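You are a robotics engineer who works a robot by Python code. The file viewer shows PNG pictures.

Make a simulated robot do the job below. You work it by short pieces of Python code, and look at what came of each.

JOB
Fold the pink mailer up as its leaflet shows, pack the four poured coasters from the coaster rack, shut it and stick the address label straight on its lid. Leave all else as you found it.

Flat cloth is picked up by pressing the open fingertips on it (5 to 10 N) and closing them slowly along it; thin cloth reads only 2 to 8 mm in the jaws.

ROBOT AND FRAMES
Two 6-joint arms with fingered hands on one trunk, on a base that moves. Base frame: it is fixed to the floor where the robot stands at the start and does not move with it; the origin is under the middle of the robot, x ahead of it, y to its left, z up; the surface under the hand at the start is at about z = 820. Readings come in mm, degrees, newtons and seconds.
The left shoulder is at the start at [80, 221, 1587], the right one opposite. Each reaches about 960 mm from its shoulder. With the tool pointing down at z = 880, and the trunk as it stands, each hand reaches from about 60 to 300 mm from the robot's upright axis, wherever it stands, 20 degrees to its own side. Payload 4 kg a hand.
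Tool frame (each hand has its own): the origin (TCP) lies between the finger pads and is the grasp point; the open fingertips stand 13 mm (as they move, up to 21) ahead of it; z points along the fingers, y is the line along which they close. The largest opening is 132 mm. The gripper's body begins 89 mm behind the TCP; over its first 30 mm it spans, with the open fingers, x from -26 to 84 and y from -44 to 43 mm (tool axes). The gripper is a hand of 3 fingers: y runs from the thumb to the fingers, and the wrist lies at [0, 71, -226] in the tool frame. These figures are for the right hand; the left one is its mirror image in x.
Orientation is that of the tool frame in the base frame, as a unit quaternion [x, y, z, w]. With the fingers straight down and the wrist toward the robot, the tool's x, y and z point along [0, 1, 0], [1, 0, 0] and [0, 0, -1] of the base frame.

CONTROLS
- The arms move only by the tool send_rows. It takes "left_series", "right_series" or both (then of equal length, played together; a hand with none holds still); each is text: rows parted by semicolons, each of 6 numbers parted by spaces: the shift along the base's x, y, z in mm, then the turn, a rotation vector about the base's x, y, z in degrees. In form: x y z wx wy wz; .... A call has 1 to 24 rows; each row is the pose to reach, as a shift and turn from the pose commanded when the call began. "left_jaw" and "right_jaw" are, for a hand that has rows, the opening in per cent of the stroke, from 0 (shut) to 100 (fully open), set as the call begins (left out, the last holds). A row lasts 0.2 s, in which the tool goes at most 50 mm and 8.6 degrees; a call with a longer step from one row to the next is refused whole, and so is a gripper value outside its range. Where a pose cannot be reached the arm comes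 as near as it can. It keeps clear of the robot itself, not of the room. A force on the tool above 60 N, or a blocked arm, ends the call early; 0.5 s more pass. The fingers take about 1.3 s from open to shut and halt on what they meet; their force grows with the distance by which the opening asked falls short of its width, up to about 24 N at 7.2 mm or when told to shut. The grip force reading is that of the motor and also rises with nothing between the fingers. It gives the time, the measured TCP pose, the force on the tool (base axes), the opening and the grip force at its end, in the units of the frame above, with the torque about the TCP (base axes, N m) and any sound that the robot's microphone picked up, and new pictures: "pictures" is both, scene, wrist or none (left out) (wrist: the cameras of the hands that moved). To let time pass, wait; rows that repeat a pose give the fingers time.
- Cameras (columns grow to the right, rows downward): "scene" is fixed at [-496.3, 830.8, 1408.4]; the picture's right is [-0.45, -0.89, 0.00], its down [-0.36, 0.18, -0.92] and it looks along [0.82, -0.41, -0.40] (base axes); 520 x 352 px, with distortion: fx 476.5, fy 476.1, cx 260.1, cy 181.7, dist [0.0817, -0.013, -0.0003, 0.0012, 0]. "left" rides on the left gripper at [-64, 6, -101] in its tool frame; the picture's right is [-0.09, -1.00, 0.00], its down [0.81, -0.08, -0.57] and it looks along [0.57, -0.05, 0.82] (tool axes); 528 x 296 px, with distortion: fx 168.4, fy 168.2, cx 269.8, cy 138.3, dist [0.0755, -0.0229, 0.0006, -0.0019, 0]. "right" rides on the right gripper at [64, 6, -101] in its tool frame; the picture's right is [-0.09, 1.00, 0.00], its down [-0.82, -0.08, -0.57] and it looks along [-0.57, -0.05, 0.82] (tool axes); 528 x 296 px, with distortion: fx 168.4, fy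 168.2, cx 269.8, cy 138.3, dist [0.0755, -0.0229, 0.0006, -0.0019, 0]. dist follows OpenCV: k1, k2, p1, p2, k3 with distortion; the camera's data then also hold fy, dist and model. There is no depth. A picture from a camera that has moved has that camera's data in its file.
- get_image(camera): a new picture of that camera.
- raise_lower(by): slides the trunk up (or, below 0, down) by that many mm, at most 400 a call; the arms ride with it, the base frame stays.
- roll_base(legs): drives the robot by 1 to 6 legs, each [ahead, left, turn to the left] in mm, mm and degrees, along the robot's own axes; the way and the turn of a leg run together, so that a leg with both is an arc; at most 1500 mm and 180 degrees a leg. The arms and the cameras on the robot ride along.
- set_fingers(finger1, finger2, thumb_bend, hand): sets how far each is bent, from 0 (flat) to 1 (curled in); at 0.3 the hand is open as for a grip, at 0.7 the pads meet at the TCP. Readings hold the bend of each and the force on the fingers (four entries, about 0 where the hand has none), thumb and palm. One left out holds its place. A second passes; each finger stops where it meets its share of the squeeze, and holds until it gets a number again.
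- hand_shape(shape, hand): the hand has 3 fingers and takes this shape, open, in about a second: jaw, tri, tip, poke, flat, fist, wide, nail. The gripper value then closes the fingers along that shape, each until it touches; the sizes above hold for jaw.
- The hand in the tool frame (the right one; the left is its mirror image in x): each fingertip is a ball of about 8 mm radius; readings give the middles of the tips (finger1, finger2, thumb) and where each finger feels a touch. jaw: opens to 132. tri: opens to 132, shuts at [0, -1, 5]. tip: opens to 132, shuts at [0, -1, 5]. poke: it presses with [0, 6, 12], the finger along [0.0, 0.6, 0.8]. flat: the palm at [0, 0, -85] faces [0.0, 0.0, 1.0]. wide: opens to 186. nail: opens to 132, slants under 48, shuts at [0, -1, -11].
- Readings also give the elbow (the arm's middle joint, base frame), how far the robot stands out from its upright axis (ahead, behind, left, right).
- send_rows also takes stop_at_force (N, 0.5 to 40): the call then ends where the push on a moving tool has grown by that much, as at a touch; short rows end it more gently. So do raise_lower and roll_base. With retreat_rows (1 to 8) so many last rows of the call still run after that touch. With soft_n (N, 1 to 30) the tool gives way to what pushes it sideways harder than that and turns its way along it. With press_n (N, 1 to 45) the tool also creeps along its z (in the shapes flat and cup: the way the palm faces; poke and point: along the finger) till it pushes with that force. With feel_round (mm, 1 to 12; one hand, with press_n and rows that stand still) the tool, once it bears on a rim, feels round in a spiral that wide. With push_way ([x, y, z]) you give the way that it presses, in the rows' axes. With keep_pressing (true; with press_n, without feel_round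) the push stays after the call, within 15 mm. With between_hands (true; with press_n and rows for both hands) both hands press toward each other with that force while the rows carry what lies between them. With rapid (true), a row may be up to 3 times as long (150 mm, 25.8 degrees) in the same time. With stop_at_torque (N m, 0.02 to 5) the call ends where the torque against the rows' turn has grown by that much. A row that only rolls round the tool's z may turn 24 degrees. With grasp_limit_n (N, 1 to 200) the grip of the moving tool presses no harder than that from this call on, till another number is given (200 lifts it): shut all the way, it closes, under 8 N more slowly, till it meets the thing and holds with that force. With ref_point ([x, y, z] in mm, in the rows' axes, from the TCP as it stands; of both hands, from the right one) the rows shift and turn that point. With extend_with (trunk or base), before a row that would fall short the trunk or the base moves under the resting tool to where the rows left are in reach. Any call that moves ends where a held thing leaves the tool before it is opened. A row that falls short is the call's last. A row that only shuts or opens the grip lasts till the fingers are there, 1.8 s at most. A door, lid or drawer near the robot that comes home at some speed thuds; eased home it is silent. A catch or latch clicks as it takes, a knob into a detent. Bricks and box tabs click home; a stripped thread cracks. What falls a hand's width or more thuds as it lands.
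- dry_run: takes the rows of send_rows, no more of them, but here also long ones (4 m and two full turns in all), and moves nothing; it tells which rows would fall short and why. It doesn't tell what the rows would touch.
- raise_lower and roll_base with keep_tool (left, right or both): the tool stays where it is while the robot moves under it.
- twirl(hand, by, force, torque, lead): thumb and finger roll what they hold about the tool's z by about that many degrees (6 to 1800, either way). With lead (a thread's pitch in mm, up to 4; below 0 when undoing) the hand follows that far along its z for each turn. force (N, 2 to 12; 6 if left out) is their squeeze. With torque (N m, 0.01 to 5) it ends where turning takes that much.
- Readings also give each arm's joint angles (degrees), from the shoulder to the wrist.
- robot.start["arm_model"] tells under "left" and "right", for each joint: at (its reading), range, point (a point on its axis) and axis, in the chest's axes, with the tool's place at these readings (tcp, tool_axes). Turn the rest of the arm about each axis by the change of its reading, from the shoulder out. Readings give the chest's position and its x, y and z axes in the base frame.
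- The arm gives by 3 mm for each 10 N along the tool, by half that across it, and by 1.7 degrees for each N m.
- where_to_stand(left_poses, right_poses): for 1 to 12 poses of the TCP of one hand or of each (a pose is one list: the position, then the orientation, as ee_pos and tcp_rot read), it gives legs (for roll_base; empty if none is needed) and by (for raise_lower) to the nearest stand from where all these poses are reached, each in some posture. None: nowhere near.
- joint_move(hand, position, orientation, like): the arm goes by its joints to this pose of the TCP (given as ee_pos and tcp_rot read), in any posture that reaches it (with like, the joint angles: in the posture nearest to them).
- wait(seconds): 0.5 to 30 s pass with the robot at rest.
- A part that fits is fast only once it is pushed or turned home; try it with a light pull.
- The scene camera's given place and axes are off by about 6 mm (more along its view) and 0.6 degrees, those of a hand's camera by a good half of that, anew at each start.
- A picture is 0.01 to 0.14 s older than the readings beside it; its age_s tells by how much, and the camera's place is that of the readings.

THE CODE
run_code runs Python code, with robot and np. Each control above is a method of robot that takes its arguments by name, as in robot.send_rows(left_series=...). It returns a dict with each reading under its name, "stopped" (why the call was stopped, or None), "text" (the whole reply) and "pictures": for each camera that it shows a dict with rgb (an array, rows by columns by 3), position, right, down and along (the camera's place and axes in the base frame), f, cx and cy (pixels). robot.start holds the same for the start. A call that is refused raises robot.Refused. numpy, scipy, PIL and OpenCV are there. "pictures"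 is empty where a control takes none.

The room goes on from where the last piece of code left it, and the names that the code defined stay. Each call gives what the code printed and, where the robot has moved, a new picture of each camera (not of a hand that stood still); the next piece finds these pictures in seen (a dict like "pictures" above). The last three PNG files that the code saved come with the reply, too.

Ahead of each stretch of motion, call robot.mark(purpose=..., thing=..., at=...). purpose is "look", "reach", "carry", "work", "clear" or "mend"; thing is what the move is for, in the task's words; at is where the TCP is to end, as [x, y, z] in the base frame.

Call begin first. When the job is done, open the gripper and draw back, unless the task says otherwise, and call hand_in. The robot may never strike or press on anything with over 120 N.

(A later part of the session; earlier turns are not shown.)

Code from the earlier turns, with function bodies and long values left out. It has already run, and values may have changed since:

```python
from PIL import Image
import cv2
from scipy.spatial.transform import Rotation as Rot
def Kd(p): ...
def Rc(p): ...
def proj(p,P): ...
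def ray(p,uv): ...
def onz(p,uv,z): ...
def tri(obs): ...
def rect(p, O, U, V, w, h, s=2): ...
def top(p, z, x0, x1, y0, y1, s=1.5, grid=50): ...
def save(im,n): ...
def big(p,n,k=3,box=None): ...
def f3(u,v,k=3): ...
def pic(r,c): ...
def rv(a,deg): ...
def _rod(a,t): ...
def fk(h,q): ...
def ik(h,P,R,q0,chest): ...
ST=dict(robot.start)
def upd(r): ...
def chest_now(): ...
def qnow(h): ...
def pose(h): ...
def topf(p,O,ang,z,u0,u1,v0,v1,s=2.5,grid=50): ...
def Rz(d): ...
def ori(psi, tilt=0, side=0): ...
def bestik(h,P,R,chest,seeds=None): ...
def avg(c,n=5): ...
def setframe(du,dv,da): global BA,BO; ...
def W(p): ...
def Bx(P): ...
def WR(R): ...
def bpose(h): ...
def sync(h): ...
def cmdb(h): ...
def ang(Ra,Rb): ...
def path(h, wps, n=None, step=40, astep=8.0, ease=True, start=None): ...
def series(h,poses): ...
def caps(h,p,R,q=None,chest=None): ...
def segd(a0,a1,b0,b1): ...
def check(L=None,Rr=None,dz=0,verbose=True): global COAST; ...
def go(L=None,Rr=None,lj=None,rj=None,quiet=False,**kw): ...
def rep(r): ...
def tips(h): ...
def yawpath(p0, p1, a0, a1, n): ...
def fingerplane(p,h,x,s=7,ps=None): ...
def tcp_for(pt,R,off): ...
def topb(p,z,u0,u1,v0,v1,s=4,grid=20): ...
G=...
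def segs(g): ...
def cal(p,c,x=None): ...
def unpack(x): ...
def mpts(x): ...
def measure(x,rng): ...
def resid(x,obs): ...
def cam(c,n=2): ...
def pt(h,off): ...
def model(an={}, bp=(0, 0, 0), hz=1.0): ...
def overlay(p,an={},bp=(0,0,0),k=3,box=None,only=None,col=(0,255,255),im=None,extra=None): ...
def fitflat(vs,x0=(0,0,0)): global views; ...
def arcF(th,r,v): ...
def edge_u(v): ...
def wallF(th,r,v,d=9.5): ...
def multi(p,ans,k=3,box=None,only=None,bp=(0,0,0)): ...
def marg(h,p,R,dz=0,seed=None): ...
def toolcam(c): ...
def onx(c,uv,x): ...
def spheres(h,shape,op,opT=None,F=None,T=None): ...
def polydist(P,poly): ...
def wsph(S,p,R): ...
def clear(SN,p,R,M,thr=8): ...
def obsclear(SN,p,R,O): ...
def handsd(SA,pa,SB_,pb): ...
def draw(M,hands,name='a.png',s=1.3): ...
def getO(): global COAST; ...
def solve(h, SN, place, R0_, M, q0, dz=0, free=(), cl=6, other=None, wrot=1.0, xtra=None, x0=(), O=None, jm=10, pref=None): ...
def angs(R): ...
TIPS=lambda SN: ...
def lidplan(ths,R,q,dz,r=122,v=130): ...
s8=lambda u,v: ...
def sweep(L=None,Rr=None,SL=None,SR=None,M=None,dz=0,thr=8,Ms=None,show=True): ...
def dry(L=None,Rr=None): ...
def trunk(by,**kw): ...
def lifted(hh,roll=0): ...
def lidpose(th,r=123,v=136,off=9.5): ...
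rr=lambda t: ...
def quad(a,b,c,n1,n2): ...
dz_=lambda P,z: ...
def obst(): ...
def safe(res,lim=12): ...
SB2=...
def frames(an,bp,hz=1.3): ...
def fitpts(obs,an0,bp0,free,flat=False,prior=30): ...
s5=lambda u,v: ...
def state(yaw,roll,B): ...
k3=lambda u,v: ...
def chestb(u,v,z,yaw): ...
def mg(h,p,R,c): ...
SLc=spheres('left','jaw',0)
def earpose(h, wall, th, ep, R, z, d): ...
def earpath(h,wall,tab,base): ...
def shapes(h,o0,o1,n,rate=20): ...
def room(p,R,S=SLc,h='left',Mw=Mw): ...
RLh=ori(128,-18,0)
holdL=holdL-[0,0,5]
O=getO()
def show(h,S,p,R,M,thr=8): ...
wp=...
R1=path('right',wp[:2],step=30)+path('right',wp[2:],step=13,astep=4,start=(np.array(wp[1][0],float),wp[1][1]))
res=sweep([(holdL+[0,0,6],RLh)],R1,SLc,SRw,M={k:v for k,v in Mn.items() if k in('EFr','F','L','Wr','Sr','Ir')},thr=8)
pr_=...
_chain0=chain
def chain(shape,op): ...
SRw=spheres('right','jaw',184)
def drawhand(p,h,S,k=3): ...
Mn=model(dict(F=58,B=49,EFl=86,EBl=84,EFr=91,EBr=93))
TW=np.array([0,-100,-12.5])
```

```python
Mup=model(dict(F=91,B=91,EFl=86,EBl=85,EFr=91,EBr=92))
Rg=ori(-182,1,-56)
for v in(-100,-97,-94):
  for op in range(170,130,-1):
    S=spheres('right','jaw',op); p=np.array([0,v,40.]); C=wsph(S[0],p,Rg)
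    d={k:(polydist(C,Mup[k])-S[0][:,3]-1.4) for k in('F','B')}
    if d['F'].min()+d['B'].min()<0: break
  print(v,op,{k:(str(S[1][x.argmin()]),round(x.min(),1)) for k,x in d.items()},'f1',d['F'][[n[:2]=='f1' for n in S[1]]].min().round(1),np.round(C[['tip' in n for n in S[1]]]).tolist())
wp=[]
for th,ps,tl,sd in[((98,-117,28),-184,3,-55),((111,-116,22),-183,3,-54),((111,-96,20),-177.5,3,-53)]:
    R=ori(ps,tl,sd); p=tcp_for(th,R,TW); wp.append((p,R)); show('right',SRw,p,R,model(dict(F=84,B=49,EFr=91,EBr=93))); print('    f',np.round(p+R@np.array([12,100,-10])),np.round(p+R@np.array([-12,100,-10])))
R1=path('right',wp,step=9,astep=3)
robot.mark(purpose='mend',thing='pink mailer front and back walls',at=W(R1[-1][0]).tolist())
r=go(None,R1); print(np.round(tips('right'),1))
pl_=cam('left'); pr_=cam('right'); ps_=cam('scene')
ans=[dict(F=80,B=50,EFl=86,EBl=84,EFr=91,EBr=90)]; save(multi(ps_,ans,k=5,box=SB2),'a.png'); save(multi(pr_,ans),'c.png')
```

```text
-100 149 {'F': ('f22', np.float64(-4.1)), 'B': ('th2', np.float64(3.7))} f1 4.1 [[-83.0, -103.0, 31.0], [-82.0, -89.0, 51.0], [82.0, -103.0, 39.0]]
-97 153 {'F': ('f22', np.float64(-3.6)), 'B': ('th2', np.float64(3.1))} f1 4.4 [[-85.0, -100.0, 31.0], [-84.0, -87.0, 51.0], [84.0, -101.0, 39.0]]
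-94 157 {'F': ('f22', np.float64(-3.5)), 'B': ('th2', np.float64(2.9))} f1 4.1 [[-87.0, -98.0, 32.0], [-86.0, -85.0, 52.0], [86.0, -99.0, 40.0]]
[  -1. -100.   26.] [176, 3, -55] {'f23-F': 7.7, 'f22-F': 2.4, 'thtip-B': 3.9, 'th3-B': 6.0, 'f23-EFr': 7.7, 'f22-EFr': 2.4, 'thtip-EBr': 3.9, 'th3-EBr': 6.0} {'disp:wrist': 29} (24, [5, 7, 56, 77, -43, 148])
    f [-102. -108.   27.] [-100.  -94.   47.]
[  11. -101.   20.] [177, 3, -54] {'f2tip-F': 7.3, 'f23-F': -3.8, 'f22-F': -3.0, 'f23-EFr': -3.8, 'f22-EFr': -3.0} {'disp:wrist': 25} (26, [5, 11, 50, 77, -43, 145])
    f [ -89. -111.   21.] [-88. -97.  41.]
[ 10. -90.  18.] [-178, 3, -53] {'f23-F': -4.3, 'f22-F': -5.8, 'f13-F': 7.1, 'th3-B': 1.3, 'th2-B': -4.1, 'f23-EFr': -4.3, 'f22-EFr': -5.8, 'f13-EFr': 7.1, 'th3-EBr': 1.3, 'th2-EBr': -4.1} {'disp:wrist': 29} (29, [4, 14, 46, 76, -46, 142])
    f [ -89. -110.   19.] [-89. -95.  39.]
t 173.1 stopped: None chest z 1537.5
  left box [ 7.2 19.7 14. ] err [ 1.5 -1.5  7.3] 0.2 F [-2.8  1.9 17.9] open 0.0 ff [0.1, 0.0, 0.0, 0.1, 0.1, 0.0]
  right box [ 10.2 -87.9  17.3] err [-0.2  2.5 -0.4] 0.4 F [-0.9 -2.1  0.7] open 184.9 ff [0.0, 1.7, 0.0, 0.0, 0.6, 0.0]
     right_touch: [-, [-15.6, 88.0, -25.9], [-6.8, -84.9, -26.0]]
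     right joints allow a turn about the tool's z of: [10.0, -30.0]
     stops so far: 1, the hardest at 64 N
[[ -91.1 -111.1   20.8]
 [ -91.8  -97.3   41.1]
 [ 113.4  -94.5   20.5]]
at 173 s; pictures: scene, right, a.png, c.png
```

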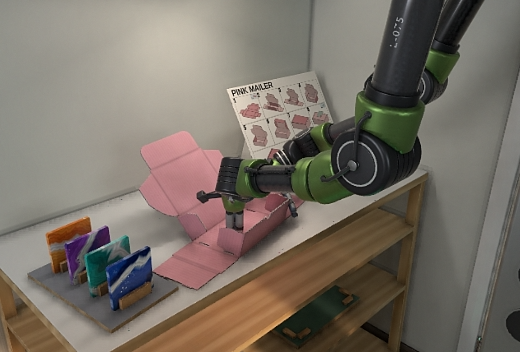

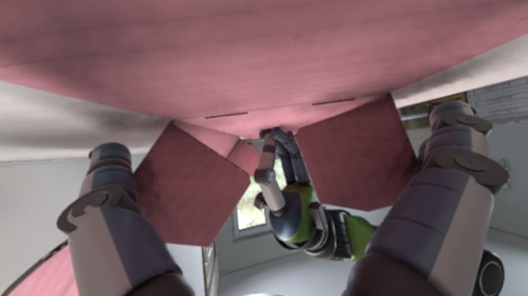

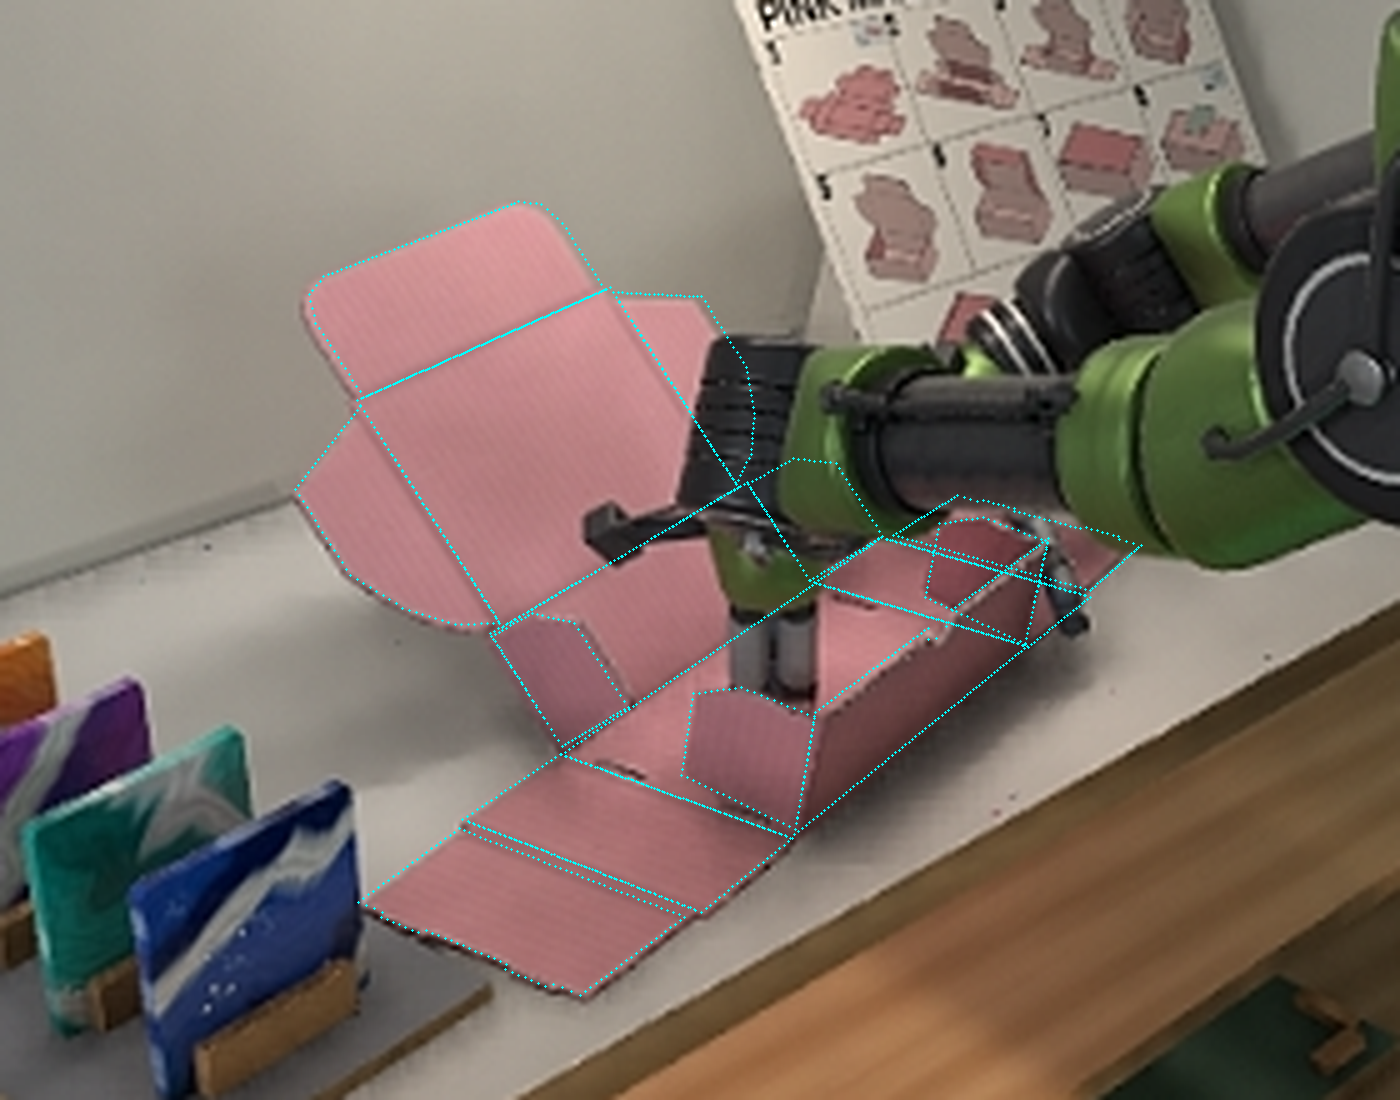

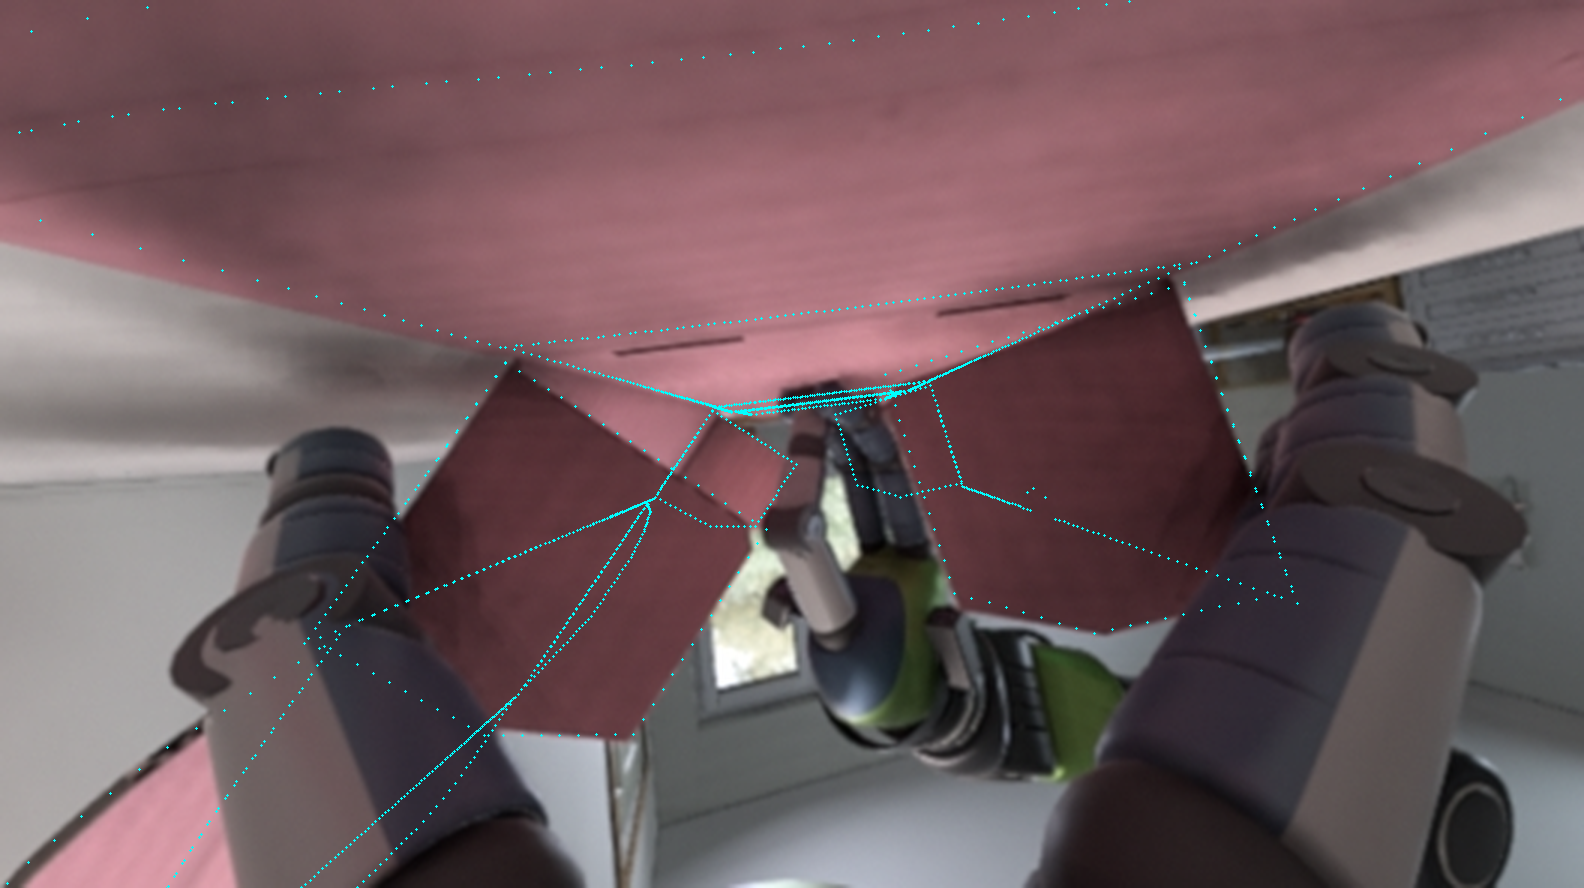

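```python
Rg=ori(-182,1,-56); pg=np.array([-2,-97,39.])
R1=path('right',[((1,-90,27),ori(-180,2,-55)),(pg,Rg)],n=4)
robot.mark(purpose='work',thing='pink mailer front and back walls',at=W(pg).tolist())
r=go(None,R1+[R1[-1]]*5,rj=0,grasp_limit_n=12); print(np.round(tips('right'),1),r['right_grip_force'])
pl_=cam('left'); pr_=cam('right'); ps_=cam('scene')
ans=[dict(F=90,B=90,EFl=86,EBl=84,EFr=91,EBr=92)]; save(multi(ps_,ans,k=5,box=SB2),'a.png'); save(multi(pl_,ans),'b.png'); save(multi(pr_,ans),'c.png')
```

```text
t 175.6 stopped: None chest z 1537.2
  left box [ 7.2 19.7 14. ] err [ 1.5 -1.5  7.3] 0.2 F [-1.9  1.9 17.2] open 0.0 ff [0.0, 0.0, 0.1, 0.0, 0.0, 0.1]
  right box [ -3.3 -97.4  38.7] err [-1.3 -0.4 -0.3] 0.4 F [-1.7 -2.8  2.7] open 152.5 ff [2.3, 0.1, 0.0, 0.0, 2.6, 0.0]
     left_mean force: [-2.64, -0.42, 17.85]
     right_mean force: [0.2, -0.93, 0.82]
     right_touch: [[11.2, 64.0, 0.2], -, [-3.0, -78.9, -3.6]]
     right joints allow a turn about the tool's z of: [10.0, -50.0]
     stops so far: 1, the hardest at 64 N
[[ -74.2  -97.    27. ]
 [ -92.   -91.3   52.3]
 [  82.5 -102.8   38.6]] 11.6
at 176 s; pictures: scene, right, a.png, b.png, c.png
```

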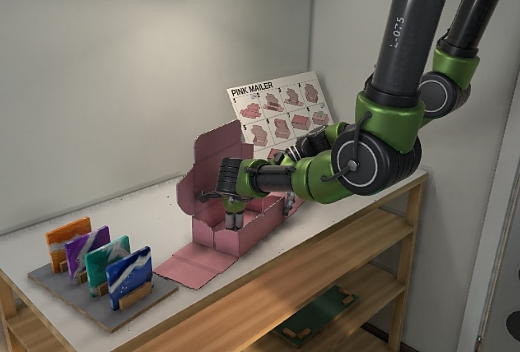

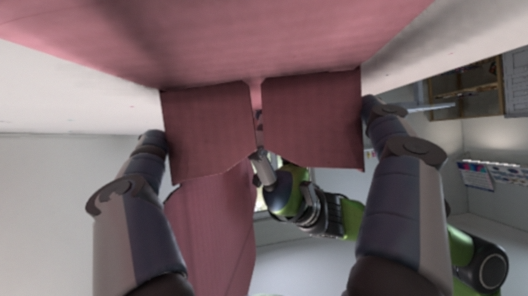

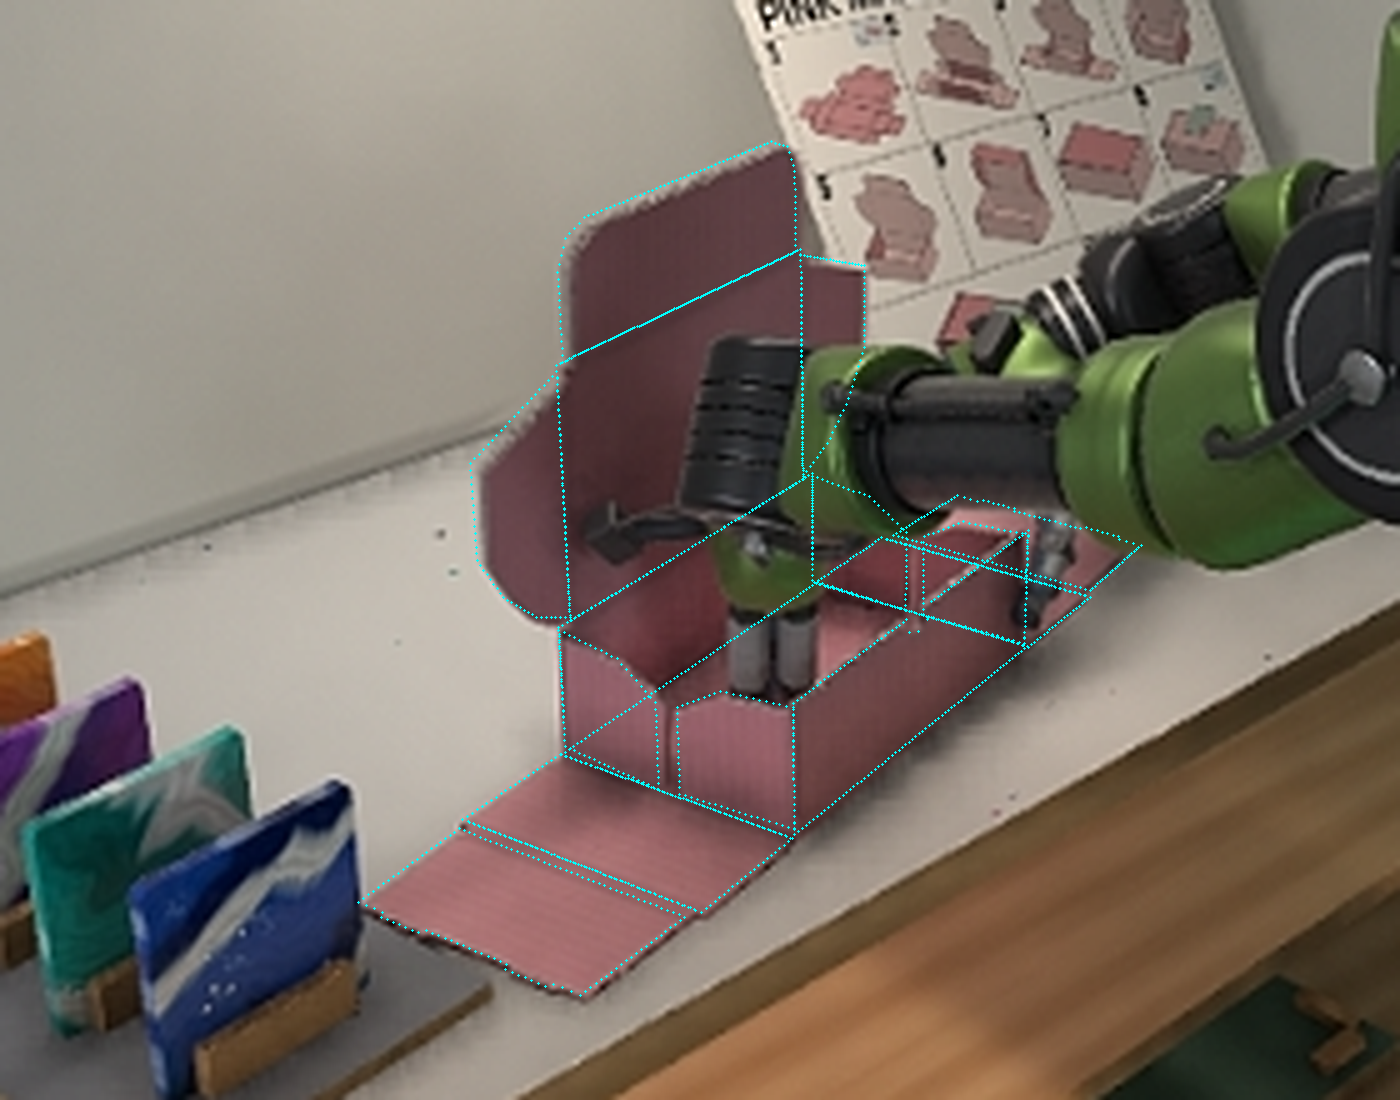

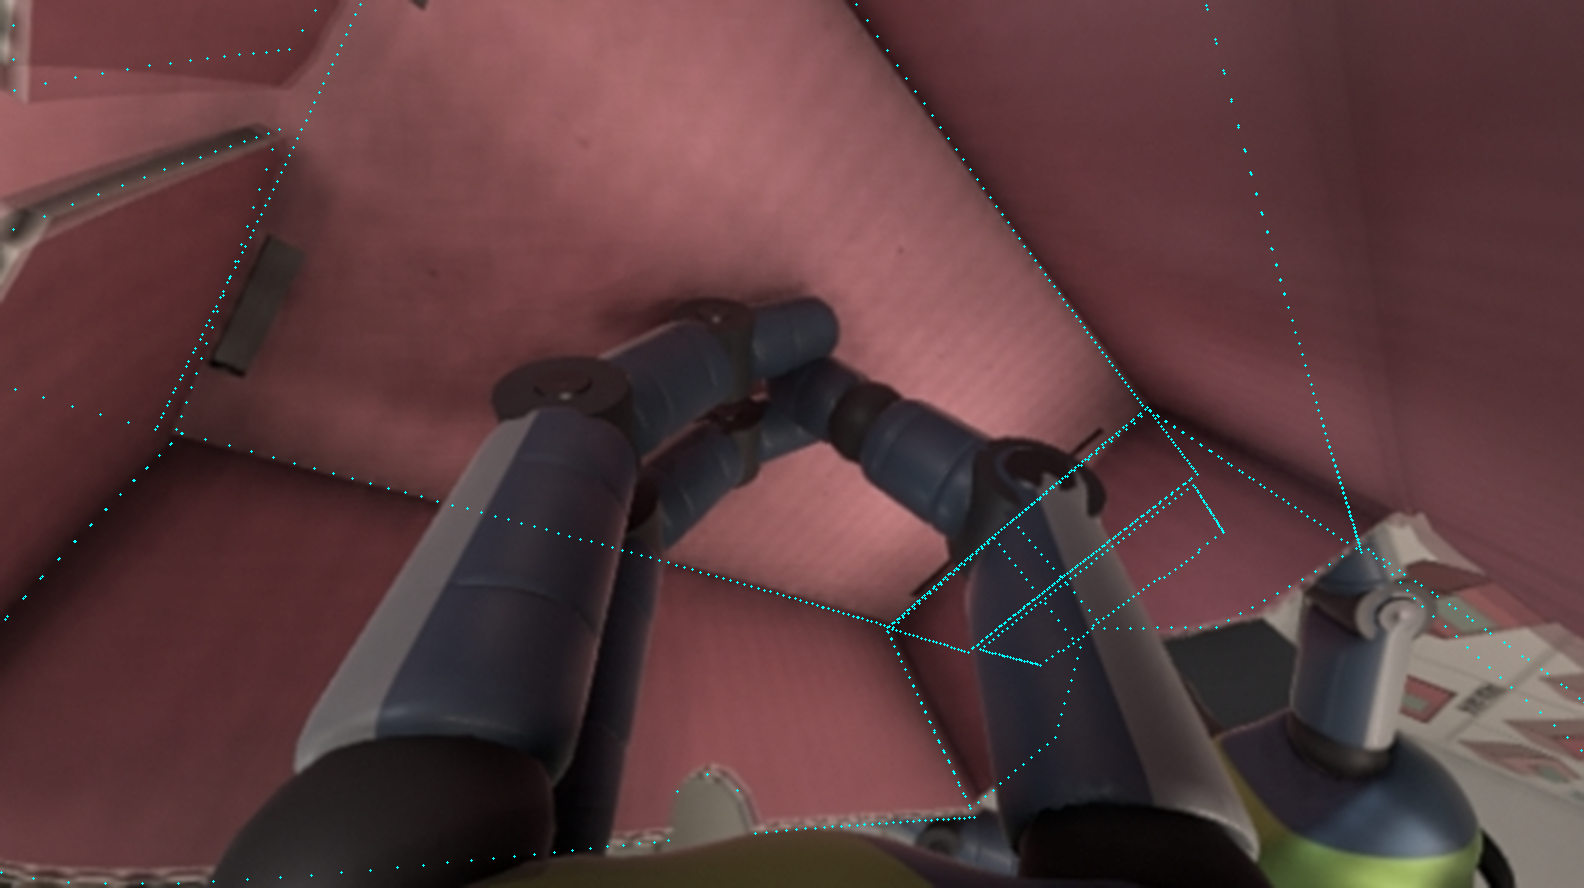

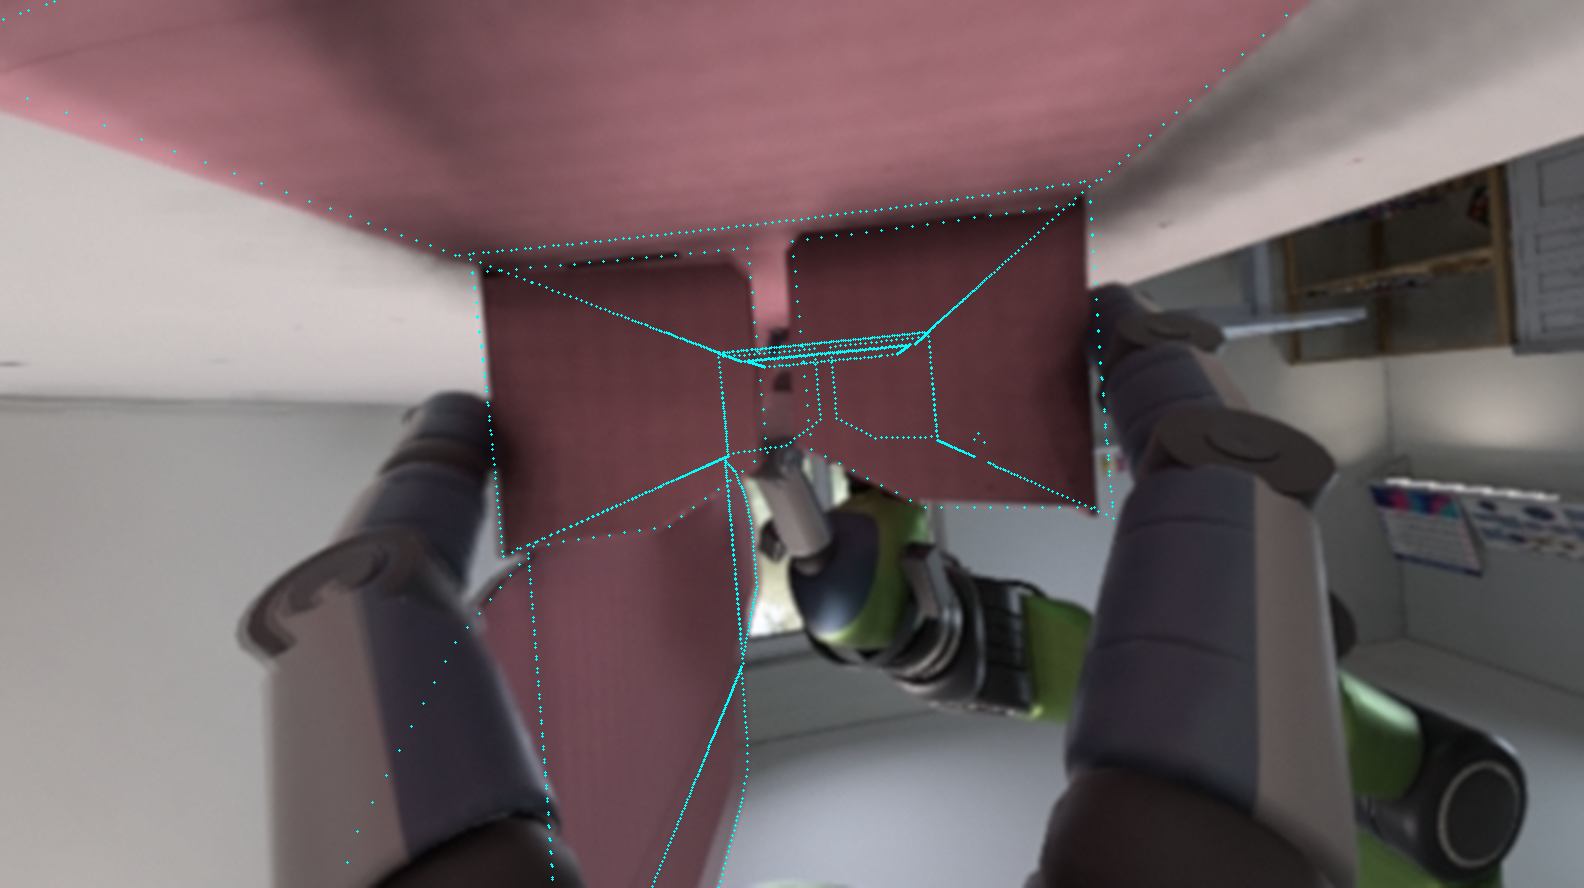

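```python
print(ST['right_bend'],ST['right_fingertips'])
r=go(None,[(pg,Rg)]*3,rj=0,grasp_limit_n=24); print(np.round(tips('right'),1),r['right_grip_force'],r['right_bend'])
pl_=cam('left'); pr_=cam('right'); ps_=cam('scene')
ans=[dict(F=90,B=90,EFl=86,EBl=84,EFr=91,EBr=92)]; save(multi(ps_,ans,k=5,box=SB2),'a.png'); save(multi(pr_,ans),'c.png')
```

```text
[0.32, 0.16, 0.32] [[11.8, 70.7, 5.6], [-11.8, 89.1, -4.0], [0.3, -85.9, -3.0]]
t 177.0 stopped: None chest z 1537.2
  left box [ 7.4 19.7 14.1] err [ 1.7 -1.5  7.4] 0.2 F [-0.9  2.4 17.5] open 0.0 ff [0.0, 0.1, 0.0, 0.0, 0.0, 0.1]
  right box [ -5.6 -96.7  37.7] err [-3.6  0.3 -1.3] 0.6 F [-2.4 -2.9  0. ] open 122.3 ff [20.4, 8.8, 0.1, 0.0, 26.9, 0.0]
     left_mean force: [-1.98, 0.04, 17.36]
     right_mean force: [-0.07, -3.43, 1.43]
     right_touch: [[11.3, 62.1, 5.0], [-13.2, 61.9, -16.5], [-0.9, -71.8, -2.1]]
     right joints allow a turn about the tool's z of: [10.0, -50.0]
     stops so far: 1, the hardest at 64 N
[[-71.5 -95.9  26.4]
 [-73.4 -82.7  45.6]
 [ 72.7 -98.9  36.1]] 24.1 [0.35, 0.33, 0.32]
at 177 s; pictures: scene, right, a.png, c.png
```

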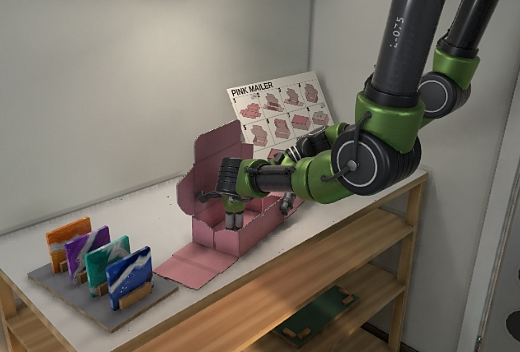

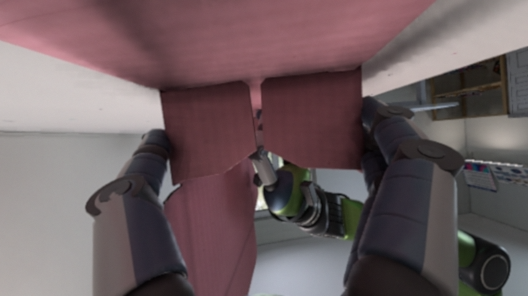

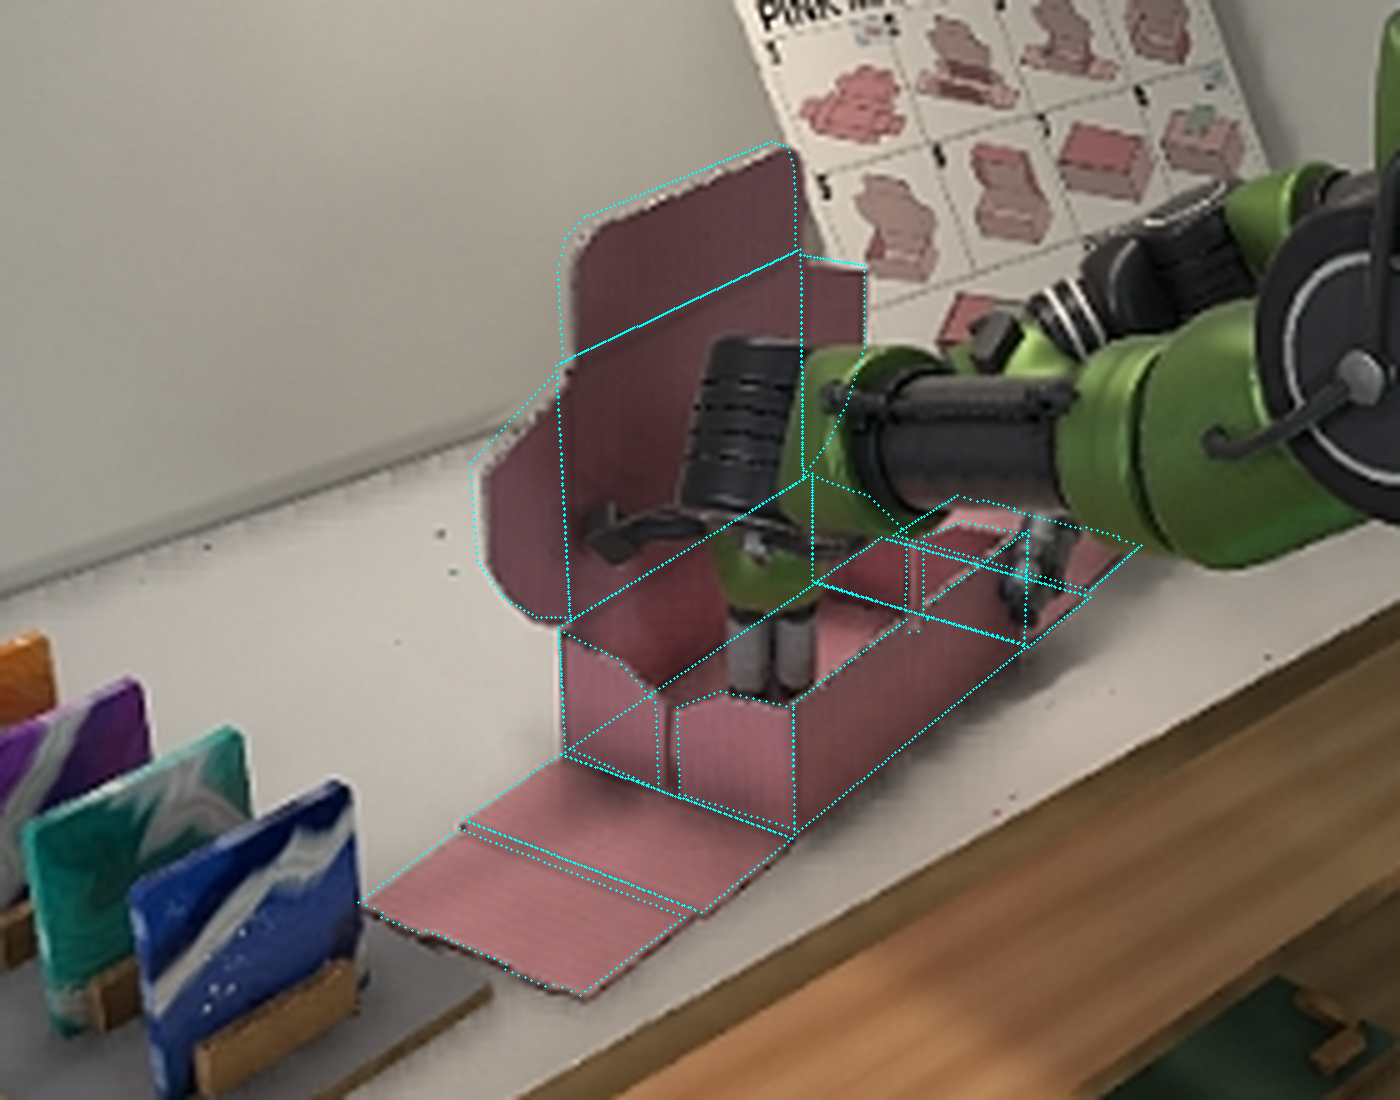

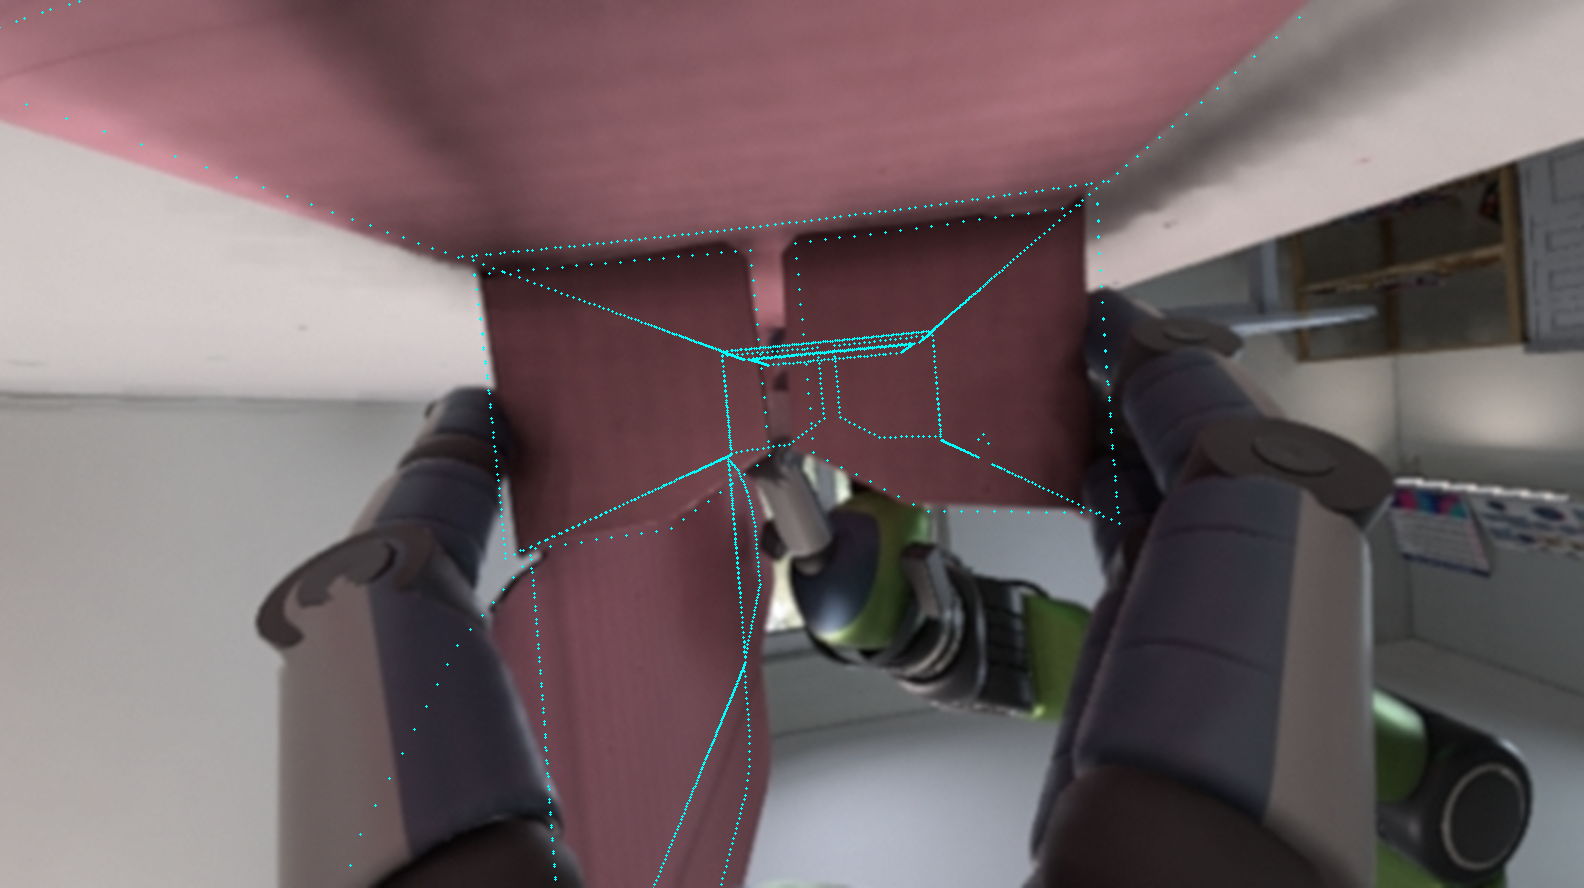

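```python
ch=chest_now(); O=getO()
SL46=spheres('left','jaw',46); T46=SL46[0][list(SL46[1]).index('thtip')][:3]; print(T46)
AN=dict(F=91,B=91,EFl=88,EBl=88,EFr=91,EBr=91)
def sidepose(h,al,be,R,u,r,S=None,gap=0,AN=AN):
    # thumb tip on the outer face of the inner panel, r from its hinge; hand backed off until it just touches
    s=1 if h=='left' else -1; n_='l' if s>0 else 'r'; S=S or SL46
    an=dict(AN); an.update({'S'+n_:al,'I'+n_:be}); T=frames(an,(0,0,0))['I'+n_]; n=-T[:3,2]
    tt=S[0][list(S[1]).index('thtip')][:3]
    p=tcp_for((T@[u,s*(G['s2']+r),1,1])[:3]+n*9.4,R,tt); M=model(an); m=np.array([x[0]=='t' for x in S[1]])
    for k in np.arange(30,-3,-0.25):
        if (polydist(wsph(S[0],p+n*k,R)[m],M['I'+n_])-S[0][m,3]-1.4).min()<gap: break
    return p+n*k,R,M,k
tab=[(10,0,90,8,-76,-45,40),(20,0,90,4,-75,-45,42),(35,0,90,-4,-72,-45,44),(55,0,90,-12,-68,-45,46),(75,0,90,-18,-62,-44,50),(90,0,90,-22,-56,-42,54),(90,25,90,-22,-50,-36,48),(90,55,90,-22,-42,-27,45),(90,85,90,-22,-33,-17,44),(90,110,90,-22,-28,-12,44),(90,135,90,-18,-26,-10,44),(90,155,90,-10,-25,-10,44),(90,170,90,-4,-25,-10,44)]
LS=[]
for al,be,ps,tl,sd,u,rr in tab:
    p,R,M,k=sidepose('left',al,be,ori(ps,tl,sd),u,rr); LS.append((p,R,M))
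    print(al,be,'k',k,'th',np.round(p+R@T46),'f',np.round(p+R@np.array([0,31,5])),{a+'-'+b:d for (a,b),d in clear(SL46,p,R,M,4).items()},{o+':'+str(SL46[1][d.argmin()]):round(d.min()) for o,d in obsclear(SL46,p,R,O).items() if d.min()<45},marg('left',p,R))
```

```text
[  0. -31.   4.]
10 0 k 6.25 th [-45. 224.   6.] f [-44. 285.  14.] {'th3-Il': 2.9, 'th2-Il': -0.1, 'th1-table': 2.5, 'f23-table': -4.0, 'f22-table': -1.4, 'thtip-table': -2.5, 'f2tip-table': -5.6, 'th2-table': -1.3, 'th3-table': -1.9} {} (48, [36, -9, 55, 90, -67, -39])
20 0 k 8.75 th [-45. 224.  24.] f [-44. 286.  28.] {'th2-Il': -0.0} {} (45, [37, -12, 61, 89, -69, -32])
35 0 k 11.75 th [-45. 218.  52.] f [-44. 280.  47.] {'th2-Il': -0.1} {} (42, [37, -14, 69, 88, -73, -19])
55 0 k 12.25 th [-45. 195.  88.] f [-44. 256.  74.] {'th2-Il': -0.1} {} (42, [33, -18, 79, 90, -73, -4])
75 0 k 9.5 th [-44. 159. 117.] f [-43. 218.  97.] {'th2-Il': -0.1} {} (44, [26, -22, 89, 90, -69, 11])
90 0 k 4.25 th [-42. 122. 130.] f [-41. 179. 106.] {'th3-Il': 2.7, 'th2-Il': -0.1} {} (43, [18, -22, 94, 89, -64, 23])
90 25 k -0.5 th [-36.  95. 123.] f [-35. 152. 100.] {'thtip-Il': -0.1, 'th3-Il': 0.7, 'th2-Il': 1.7} {} (45, [11, -21, 95, 85, -60, 32])
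90 55 k -0.75 th [-27.  73. 109.] f [-26. 131.  85.] {'thtip-Il': -0.2, 'th3-Il': 2.9} {} (48, [7, -17, 93, 79, -60, 43])
90 85 k -0.75 th [-17.  61.  87.] f [-16. 118.  63.] {'f23-EFl': 3.9, 'f2tip-EFl': -0.6, 'f1tip-Sl': 2.6, 'f23-Sl': 2.1, 'f2tip-Sl': -2.3, 'f1tip-Pl': 2.6, 'thtip-Il': -0.2} {} (51, [6, -11, 88, 73, -64, 52])
90 110 k -0.75 th [-12.  58.  67.] f [-12. 115.  43.] {'f1tip-EFl': 1.4, 'f23-EFl': 1.8, 'f2tip-EFl': -2.7, 'f1tip-EBl': 2.1, 'f1tip-Sl': -0.0, 'f23-Sl': 0.2, 'f2tip-Sl': -4.3, 'thtip-Il': -0.2} {} (48, [6, -8, 82, 71, -67, 55])
90 135 k -0.75 th [-10.  65.  47.] f [-10. 123.  27.] {'thtip-Il': -0.2, 'th3-Il': 3.3} {} (49, [5, -6, 80, 67, -66, 56])
90 155 k -0.5 th [-10.  75.  35.] f [-10. 136.  23.] {'thtip-Il': -0.1, 'th3-Il': 2.7} {} (51, [3, -6, 82, 58, -63, 61])
90 170 k -0.5 th [-10.  85.  28.] f [-10. 147.  23.] {'thtip-Il': -0.1, 'th3-Il': 1.9} {} (53, [1, -6, 83, 51, -61, 64])
at 177 s; pictures: none, as the robot has not moved
```

```python
Rh=ori(90,14,-76); hookp=tcp_for((-47,226,13),Rh,T46); preh=hookp+[-42,0,2]
pl0,Rl0=cmdb('left')
L1=path('left',[((0,24,62),Rl0),((-22,45,108),ori(124,-15,-8)),((-90,160,105),ori(105,-3,-42)),((-115,245,52),ori(93,10,-68)),(preh,Rh)],step=38); print(len(L1))
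Mf=model(dict(AN,F=92,B=92))
res=sweep(L1,None,shapes('left',0,46,len(L1),6),spheres('right','jaw',130),M=Mf,thr=8)
show('left',SL46,hookp,Rh,model(AN,(0,0,0,38,0,0)))
n=len(L1); pgl=pg+[-2,0,40]; Rgl=Rot.from_rotvec([np.radians(1.5),0,0]).as_matrix()@Rg
R1=[(pg,Rg)]*(n-5)+path('right',[(pgl,Rgl)],n=5)
if safe(res,15):
    robot.mark(purpose='reach',thing='pink mailer left side panel',at=W(preh).tolist())
    r=go(L1[:n-5],lj=35,quiet=True)
    if not r['stopped']: r=go(L1[n-5:],R1[n-5:])
    else: rep(r)
    pl_=cam('left'); pr_=cam('right'); ps_=cam('scene')
    save(overlay(ps_,AN,(0,0,0,40,0,0),k=5,box=SB2),'a.png'); save(overlay(pl_,AN,(0,0,0,40,0,0)),'b.png'); save(overlay(pr_,AN,(0,0,0,40,0,0)),'c.png')
```

```text
13
13 rows {'l thtip-table': (7.0, 12), 'l th3-table': (7.3, 12), 'l th2-table': (7.5, 12)}
  end q {'left': [43, -18, 66, 82, -69, -40], 'right': [5, 7, 57, 78, -45, 146]}
[-51. 256.  21.] [90, 14, -76] {'th1-table': 7.8, 'th3-table': 5.3, 'th2-table': 5.5, 'thtip-table': 5.0} {} (52, [35, -13, 62, 87, -63, -39])
t 181.8 stopped: None chest z 1537.3
  left box [-100.3  200.1   81.1] err [ -7.4 -55.8  57.7] 26.2 F [-0.8  0.1  0.1] open 46.6 ff [0.1, 0.1, 0.1, 0.0, 0.0, 0.0]
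  right box [ -3.2 -96.1  52.3] err [  0.8   0.9 -26.7] 1.1 F [ 0.5  0.1 -0.9] open 135.3 ff [18.1, 10.0, 0.0, 0.1, 26.6, 0.0]
     left hand out of reach, approached as far as the arm can: row 2 (row 2: the arm would meet the robot's body; short by 7.0 mm and 2.0 degrees)
     right_touch: [[11.4, 59.2, 4.4], [-11.9, 58.6, 8.0], [-1.1, -74.9, -3.0]]
     left joints allow a turn about the tool's z of: [290.0, -50.0]
     right joints allow a turn about the tool's z of: [10.0, -60.0]
     stops so far: 1, the hardest at 64 N
at 182 s; pictures: scene, right, left, a.png, b.png, c.png
```

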